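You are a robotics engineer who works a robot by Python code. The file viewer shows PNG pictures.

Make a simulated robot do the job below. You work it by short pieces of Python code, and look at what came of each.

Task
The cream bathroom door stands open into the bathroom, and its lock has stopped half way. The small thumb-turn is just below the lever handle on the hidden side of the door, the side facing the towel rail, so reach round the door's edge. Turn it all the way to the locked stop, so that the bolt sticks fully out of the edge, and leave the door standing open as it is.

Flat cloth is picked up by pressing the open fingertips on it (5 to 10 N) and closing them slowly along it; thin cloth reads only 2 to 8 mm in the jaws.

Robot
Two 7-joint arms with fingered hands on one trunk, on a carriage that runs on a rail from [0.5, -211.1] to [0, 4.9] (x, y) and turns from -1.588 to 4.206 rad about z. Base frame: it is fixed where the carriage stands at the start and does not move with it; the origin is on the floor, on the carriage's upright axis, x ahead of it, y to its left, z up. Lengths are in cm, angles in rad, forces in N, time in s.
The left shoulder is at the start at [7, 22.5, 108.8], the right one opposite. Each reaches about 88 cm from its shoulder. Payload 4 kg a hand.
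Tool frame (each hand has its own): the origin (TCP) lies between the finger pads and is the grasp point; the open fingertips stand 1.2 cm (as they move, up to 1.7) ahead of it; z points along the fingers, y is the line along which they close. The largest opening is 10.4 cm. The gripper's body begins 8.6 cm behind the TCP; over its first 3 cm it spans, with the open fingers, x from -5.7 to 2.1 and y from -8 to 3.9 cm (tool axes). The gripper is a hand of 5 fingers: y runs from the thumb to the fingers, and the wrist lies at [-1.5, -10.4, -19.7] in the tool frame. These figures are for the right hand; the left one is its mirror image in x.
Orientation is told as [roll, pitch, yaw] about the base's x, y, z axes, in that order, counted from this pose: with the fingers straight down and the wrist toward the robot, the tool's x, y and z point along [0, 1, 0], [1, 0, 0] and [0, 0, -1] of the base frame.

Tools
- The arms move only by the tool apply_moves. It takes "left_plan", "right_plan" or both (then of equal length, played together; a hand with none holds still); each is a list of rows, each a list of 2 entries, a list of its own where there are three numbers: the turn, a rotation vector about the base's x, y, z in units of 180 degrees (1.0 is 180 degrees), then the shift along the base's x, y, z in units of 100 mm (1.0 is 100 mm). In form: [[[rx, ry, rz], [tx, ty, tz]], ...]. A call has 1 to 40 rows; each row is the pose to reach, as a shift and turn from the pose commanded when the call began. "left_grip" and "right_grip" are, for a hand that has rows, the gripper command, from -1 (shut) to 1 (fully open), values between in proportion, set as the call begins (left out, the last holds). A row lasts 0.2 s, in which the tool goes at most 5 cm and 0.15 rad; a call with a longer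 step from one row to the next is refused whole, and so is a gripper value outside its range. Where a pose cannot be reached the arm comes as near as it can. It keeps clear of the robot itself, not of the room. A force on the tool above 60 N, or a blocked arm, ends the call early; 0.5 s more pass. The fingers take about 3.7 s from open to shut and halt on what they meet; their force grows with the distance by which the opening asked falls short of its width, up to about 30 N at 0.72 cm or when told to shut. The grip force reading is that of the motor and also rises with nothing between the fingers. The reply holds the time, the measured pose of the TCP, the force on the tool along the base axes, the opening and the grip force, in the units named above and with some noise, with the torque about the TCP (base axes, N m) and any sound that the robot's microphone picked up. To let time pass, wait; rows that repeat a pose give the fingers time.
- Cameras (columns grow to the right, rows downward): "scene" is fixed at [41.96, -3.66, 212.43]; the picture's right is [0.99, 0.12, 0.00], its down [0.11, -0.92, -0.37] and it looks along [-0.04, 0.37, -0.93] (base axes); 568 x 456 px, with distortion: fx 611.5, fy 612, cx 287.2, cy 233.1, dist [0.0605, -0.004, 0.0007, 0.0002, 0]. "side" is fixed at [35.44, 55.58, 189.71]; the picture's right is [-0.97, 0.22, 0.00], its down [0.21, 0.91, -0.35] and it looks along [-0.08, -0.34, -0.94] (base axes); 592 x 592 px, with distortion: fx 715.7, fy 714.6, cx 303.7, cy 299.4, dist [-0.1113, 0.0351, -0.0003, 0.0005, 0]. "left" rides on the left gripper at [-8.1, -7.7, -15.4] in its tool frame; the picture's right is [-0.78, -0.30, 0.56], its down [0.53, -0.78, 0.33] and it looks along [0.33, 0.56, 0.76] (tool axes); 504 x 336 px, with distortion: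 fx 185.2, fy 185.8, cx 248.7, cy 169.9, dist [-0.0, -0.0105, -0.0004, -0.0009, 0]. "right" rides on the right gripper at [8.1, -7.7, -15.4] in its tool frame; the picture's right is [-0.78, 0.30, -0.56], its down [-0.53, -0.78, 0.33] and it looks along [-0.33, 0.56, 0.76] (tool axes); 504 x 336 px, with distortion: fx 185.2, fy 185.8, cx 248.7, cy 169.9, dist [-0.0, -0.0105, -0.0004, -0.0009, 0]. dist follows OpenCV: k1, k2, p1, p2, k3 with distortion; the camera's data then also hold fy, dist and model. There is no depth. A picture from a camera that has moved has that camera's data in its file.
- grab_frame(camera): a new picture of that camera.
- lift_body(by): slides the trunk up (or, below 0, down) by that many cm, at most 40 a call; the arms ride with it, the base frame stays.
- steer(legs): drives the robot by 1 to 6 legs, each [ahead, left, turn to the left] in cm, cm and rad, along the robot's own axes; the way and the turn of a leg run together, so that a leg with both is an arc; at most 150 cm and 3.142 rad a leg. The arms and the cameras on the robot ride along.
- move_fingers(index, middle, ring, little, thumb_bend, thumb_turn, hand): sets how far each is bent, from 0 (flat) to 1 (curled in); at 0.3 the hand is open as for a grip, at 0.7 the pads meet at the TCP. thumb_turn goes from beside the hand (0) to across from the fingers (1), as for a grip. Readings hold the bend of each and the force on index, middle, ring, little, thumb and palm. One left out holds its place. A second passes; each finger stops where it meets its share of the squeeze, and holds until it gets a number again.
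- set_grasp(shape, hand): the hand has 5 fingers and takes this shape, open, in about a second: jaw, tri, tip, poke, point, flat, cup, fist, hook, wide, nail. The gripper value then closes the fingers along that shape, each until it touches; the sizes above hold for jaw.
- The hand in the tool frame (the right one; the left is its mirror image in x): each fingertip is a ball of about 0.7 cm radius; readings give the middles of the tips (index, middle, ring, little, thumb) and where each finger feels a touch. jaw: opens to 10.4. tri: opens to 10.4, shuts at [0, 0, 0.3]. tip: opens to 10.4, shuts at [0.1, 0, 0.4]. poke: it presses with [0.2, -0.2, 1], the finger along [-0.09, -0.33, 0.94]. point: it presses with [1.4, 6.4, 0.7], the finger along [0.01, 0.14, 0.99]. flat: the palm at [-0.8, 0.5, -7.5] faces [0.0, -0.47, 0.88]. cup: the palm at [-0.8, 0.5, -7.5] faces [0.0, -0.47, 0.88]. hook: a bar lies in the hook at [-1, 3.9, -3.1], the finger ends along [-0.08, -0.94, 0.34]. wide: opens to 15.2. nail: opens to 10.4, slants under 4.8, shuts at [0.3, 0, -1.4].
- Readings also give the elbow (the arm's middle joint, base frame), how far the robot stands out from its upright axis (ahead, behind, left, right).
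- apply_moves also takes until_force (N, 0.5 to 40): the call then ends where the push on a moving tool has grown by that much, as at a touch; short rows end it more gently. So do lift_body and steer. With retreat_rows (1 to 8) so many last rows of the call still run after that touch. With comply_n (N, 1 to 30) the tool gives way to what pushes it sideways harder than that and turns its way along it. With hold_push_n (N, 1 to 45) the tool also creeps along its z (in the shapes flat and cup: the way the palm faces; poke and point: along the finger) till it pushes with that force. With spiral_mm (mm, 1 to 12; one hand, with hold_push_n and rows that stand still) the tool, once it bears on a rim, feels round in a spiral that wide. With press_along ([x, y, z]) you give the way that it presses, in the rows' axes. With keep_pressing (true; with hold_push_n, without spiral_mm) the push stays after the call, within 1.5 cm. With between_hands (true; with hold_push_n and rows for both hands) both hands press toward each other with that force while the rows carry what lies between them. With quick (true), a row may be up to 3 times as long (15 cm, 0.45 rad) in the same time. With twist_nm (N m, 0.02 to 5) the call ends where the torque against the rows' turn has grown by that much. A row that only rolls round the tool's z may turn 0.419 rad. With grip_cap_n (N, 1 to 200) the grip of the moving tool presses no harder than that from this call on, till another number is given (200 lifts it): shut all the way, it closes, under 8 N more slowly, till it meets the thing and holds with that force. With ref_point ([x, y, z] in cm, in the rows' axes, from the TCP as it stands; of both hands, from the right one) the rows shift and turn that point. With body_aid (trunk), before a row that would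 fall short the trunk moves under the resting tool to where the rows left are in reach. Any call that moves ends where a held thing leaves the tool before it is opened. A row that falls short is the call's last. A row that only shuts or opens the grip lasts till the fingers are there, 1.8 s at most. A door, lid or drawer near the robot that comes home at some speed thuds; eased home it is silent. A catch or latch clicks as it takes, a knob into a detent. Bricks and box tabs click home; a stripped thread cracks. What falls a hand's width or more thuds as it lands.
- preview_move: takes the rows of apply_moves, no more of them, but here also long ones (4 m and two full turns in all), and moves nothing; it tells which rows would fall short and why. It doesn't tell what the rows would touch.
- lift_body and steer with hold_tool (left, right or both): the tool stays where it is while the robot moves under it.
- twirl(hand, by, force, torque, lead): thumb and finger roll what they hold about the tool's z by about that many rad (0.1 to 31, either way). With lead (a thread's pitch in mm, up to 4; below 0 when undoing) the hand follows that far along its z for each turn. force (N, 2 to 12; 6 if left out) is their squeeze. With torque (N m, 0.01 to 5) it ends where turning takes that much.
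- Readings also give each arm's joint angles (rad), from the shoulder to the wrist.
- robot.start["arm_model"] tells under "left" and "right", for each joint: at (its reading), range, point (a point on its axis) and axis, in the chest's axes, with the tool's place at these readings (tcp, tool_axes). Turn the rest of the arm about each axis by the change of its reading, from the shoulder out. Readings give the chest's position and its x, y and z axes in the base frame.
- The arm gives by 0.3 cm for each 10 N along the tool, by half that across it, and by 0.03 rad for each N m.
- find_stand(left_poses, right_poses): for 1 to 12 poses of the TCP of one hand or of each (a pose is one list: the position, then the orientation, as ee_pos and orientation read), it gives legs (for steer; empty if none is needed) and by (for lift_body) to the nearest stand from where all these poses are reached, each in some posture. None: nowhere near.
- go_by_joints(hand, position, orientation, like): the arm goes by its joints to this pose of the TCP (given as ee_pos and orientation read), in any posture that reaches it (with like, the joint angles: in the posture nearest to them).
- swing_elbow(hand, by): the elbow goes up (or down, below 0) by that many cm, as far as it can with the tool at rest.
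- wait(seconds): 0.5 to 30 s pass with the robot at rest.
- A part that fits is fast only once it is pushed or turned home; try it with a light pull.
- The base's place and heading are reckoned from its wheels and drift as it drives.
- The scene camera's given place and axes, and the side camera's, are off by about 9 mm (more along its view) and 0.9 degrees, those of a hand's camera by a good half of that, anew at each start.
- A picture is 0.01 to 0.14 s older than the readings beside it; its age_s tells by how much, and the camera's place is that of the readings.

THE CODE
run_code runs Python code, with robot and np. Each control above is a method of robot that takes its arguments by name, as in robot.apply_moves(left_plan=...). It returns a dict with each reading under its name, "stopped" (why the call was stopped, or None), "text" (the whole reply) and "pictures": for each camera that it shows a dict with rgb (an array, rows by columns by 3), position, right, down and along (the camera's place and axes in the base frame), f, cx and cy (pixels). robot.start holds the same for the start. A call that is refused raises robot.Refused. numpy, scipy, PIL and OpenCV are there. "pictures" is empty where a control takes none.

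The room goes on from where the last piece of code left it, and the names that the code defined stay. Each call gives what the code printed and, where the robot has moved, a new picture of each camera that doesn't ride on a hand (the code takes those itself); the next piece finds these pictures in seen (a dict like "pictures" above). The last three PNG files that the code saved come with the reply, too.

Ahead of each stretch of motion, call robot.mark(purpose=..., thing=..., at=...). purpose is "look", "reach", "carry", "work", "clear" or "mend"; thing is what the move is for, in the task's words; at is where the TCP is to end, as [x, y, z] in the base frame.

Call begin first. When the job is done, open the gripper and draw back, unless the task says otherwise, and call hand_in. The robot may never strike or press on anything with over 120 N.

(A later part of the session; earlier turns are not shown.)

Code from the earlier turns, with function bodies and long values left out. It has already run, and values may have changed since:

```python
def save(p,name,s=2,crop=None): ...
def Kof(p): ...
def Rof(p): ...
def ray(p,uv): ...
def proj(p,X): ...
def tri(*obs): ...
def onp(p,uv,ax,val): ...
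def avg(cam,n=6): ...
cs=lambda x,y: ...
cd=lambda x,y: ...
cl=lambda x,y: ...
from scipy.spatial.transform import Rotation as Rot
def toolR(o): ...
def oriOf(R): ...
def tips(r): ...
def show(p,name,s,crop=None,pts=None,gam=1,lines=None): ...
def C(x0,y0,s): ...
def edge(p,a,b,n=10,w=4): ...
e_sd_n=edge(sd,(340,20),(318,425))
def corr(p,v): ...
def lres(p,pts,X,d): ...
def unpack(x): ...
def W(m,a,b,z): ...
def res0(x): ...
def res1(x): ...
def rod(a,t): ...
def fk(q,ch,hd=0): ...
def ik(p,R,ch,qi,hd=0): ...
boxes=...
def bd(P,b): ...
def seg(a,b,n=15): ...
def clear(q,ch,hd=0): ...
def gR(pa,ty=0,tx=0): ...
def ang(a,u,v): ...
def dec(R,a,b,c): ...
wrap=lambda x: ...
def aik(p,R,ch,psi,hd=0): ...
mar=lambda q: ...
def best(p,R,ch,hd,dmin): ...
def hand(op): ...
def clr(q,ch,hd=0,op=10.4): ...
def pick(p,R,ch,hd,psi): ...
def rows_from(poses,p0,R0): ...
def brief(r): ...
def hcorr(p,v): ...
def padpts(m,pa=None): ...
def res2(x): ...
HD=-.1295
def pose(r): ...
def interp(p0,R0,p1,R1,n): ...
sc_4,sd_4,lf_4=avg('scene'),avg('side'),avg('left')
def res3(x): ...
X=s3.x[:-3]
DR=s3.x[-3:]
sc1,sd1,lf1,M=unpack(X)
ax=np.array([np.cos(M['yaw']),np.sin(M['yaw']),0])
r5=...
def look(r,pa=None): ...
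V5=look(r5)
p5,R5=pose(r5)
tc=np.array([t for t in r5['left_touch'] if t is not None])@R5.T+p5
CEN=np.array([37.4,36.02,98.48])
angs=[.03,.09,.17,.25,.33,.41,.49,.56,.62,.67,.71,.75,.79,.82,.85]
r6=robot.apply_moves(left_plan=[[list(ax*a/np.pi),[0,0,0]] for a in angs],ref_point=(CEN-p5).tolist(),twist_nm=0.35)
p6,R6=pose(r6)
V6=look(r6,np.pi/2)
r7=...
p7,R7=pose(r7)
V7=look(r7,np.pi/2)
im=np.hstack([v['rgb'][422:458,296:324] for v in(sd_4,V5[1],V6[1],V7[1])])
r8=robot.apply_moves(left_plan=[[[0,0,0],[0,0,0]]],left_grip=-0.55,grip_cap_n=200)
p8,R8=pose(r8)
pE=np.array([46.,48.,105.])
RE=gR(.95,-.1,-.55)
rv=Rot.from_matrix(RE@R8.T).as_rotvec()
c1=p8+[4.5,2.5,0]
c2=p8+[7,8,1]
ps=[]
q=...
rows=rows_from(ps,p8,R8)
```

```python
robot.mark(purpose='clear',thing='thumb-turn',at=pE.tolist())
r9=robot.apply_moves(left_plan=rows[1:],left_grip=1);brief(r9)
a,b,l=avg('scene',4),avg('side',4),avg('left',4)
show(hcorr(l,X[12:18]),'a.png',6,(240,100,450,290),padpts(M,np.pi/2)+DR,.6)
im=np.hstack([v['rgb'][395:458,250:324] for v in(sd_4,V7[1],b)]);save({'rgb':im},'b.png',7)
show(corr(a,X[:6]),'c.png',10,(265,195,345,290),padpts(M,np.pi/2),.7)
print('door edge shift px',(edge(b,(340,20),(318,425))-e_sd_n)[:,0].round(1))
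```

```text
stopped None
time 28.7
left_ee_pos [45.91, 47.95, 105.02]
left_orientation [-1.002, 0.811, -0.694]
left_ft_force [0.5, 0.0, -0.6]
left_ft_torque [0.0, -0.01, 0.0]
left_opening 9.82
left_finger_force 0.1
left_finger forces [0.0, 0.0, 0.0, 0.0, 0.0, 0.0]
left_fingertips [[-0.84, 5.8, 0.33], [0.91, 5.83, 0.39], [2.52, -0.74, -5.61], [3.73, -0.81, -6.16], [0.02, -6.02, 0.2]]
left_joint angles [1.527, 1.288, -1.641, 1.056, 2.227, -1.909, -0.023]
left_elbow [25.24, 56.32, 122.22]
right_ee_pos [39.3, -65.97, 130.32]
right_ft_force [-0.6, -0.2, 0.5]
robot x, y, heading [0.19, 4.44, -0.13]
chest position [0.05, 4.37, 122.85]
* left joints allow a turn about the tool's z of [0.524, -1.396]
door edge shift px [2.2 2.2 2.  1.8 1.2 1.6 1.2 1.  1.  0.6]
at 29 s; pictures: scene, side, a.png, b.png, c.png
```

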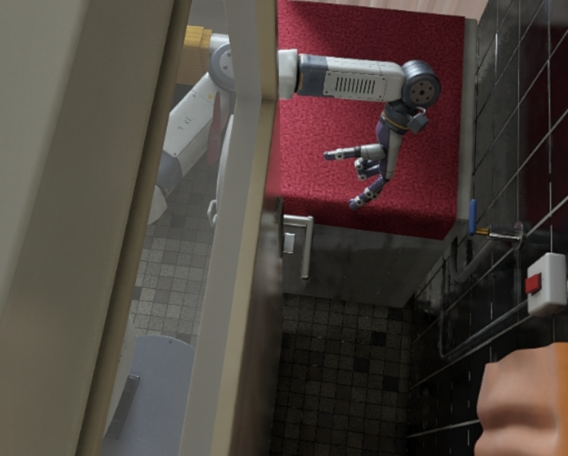

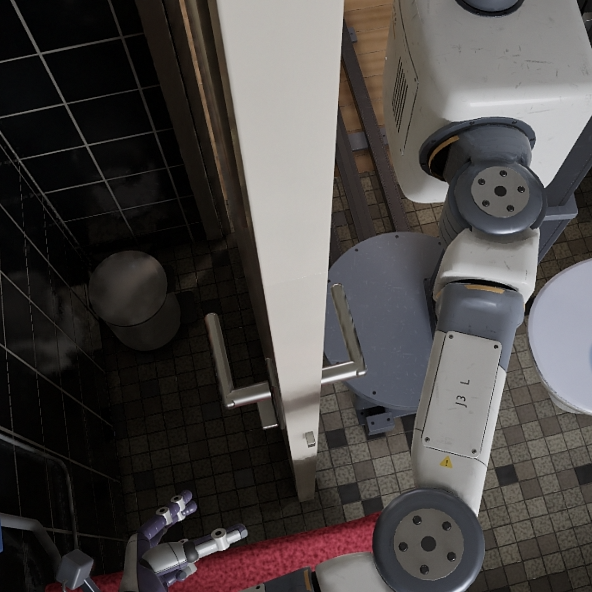

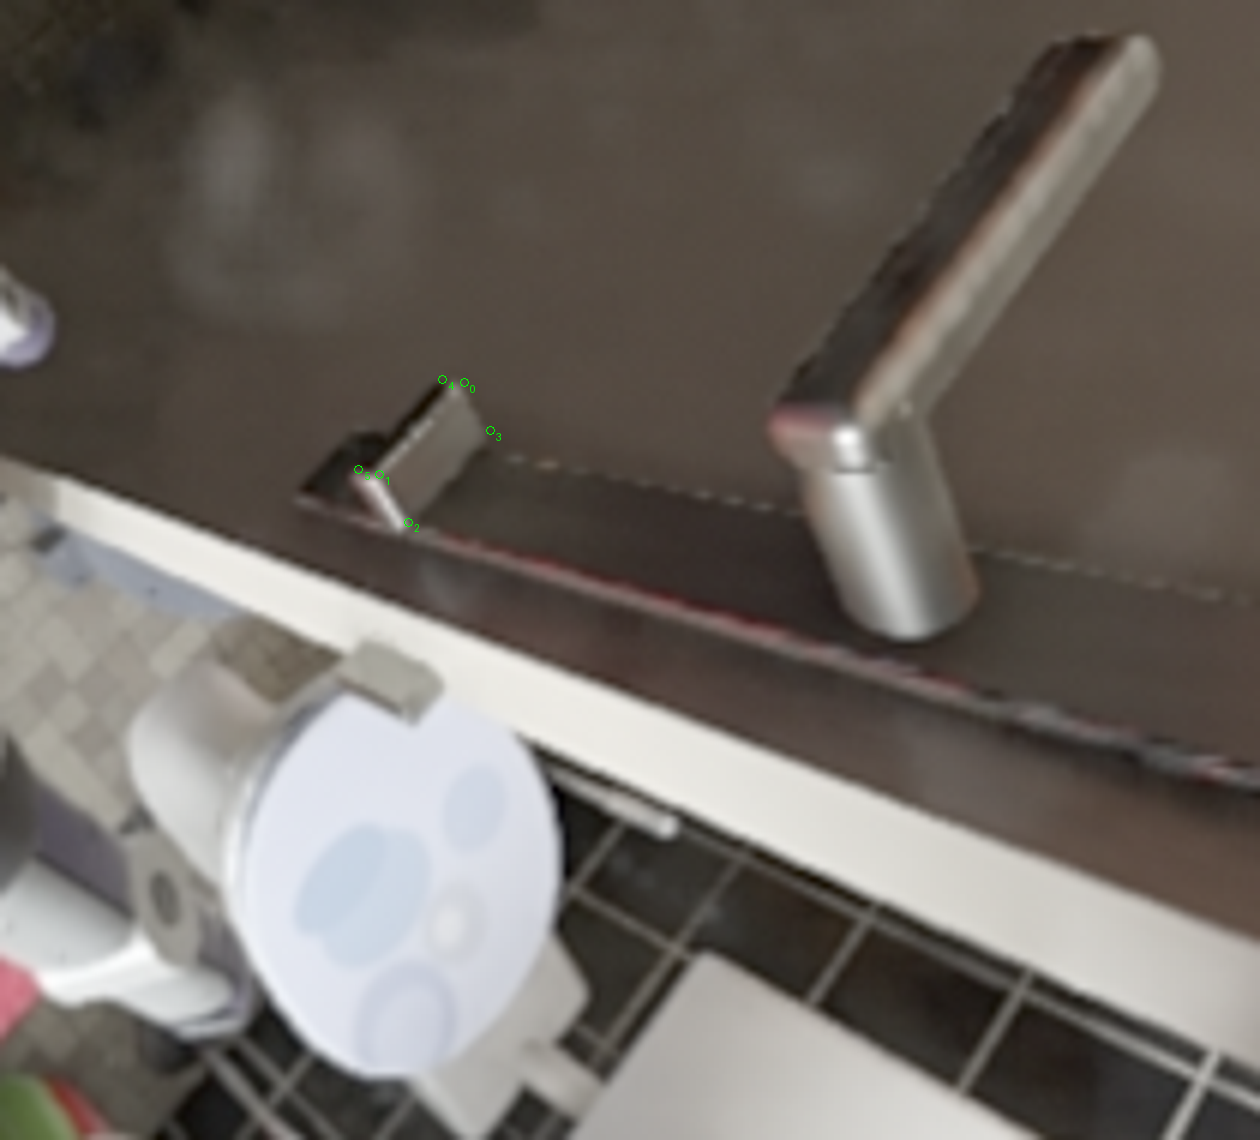

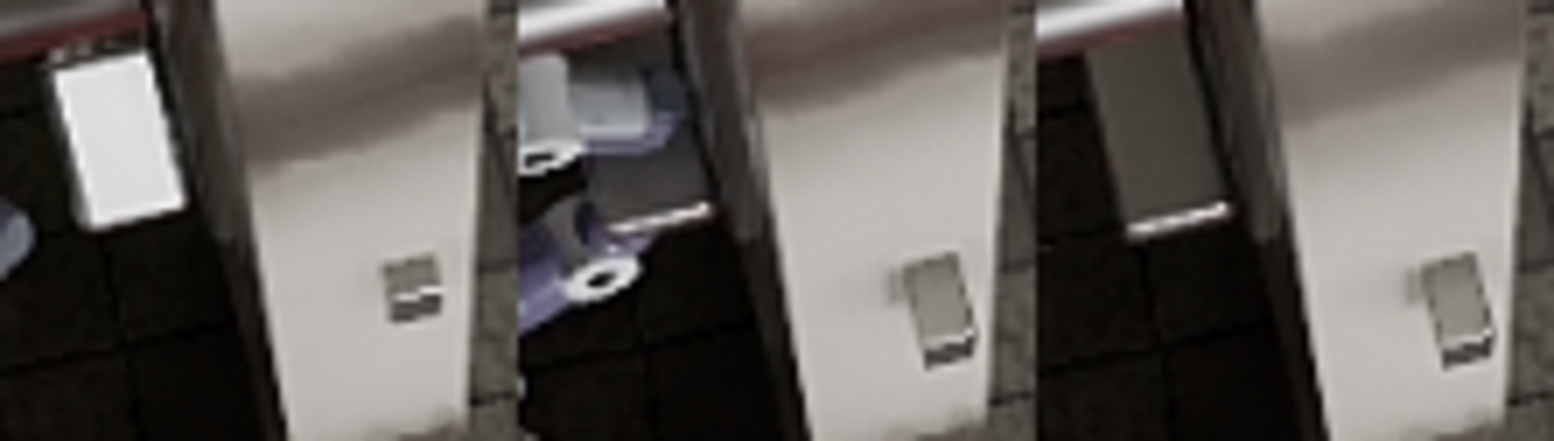

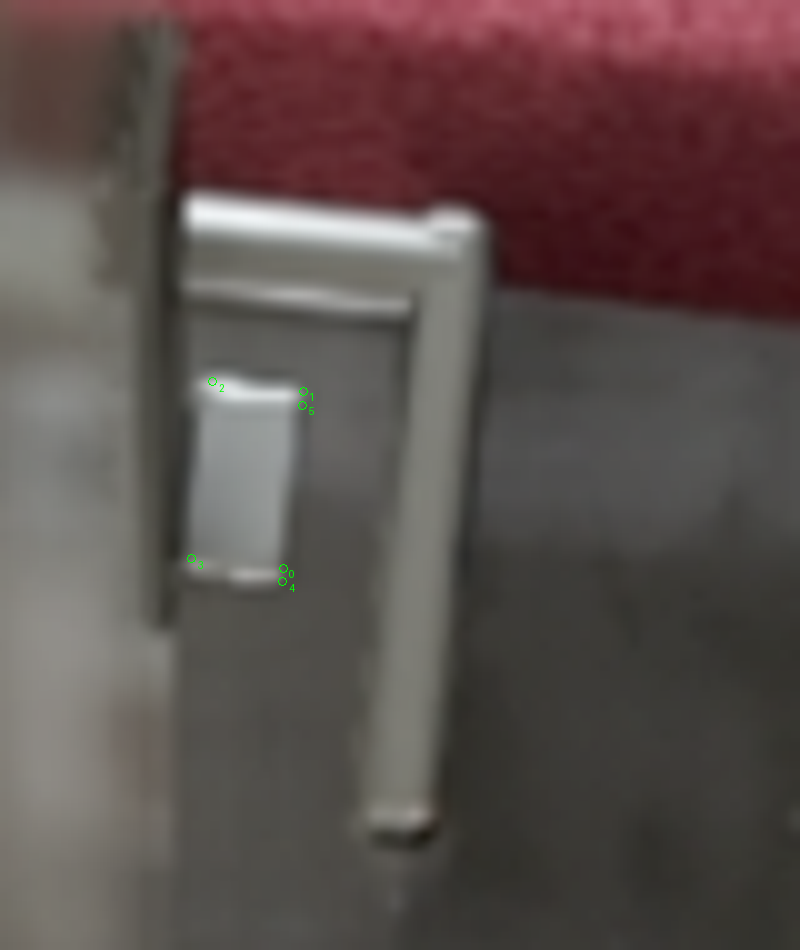

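Request:
hand_in()

```text
Handed in.
```

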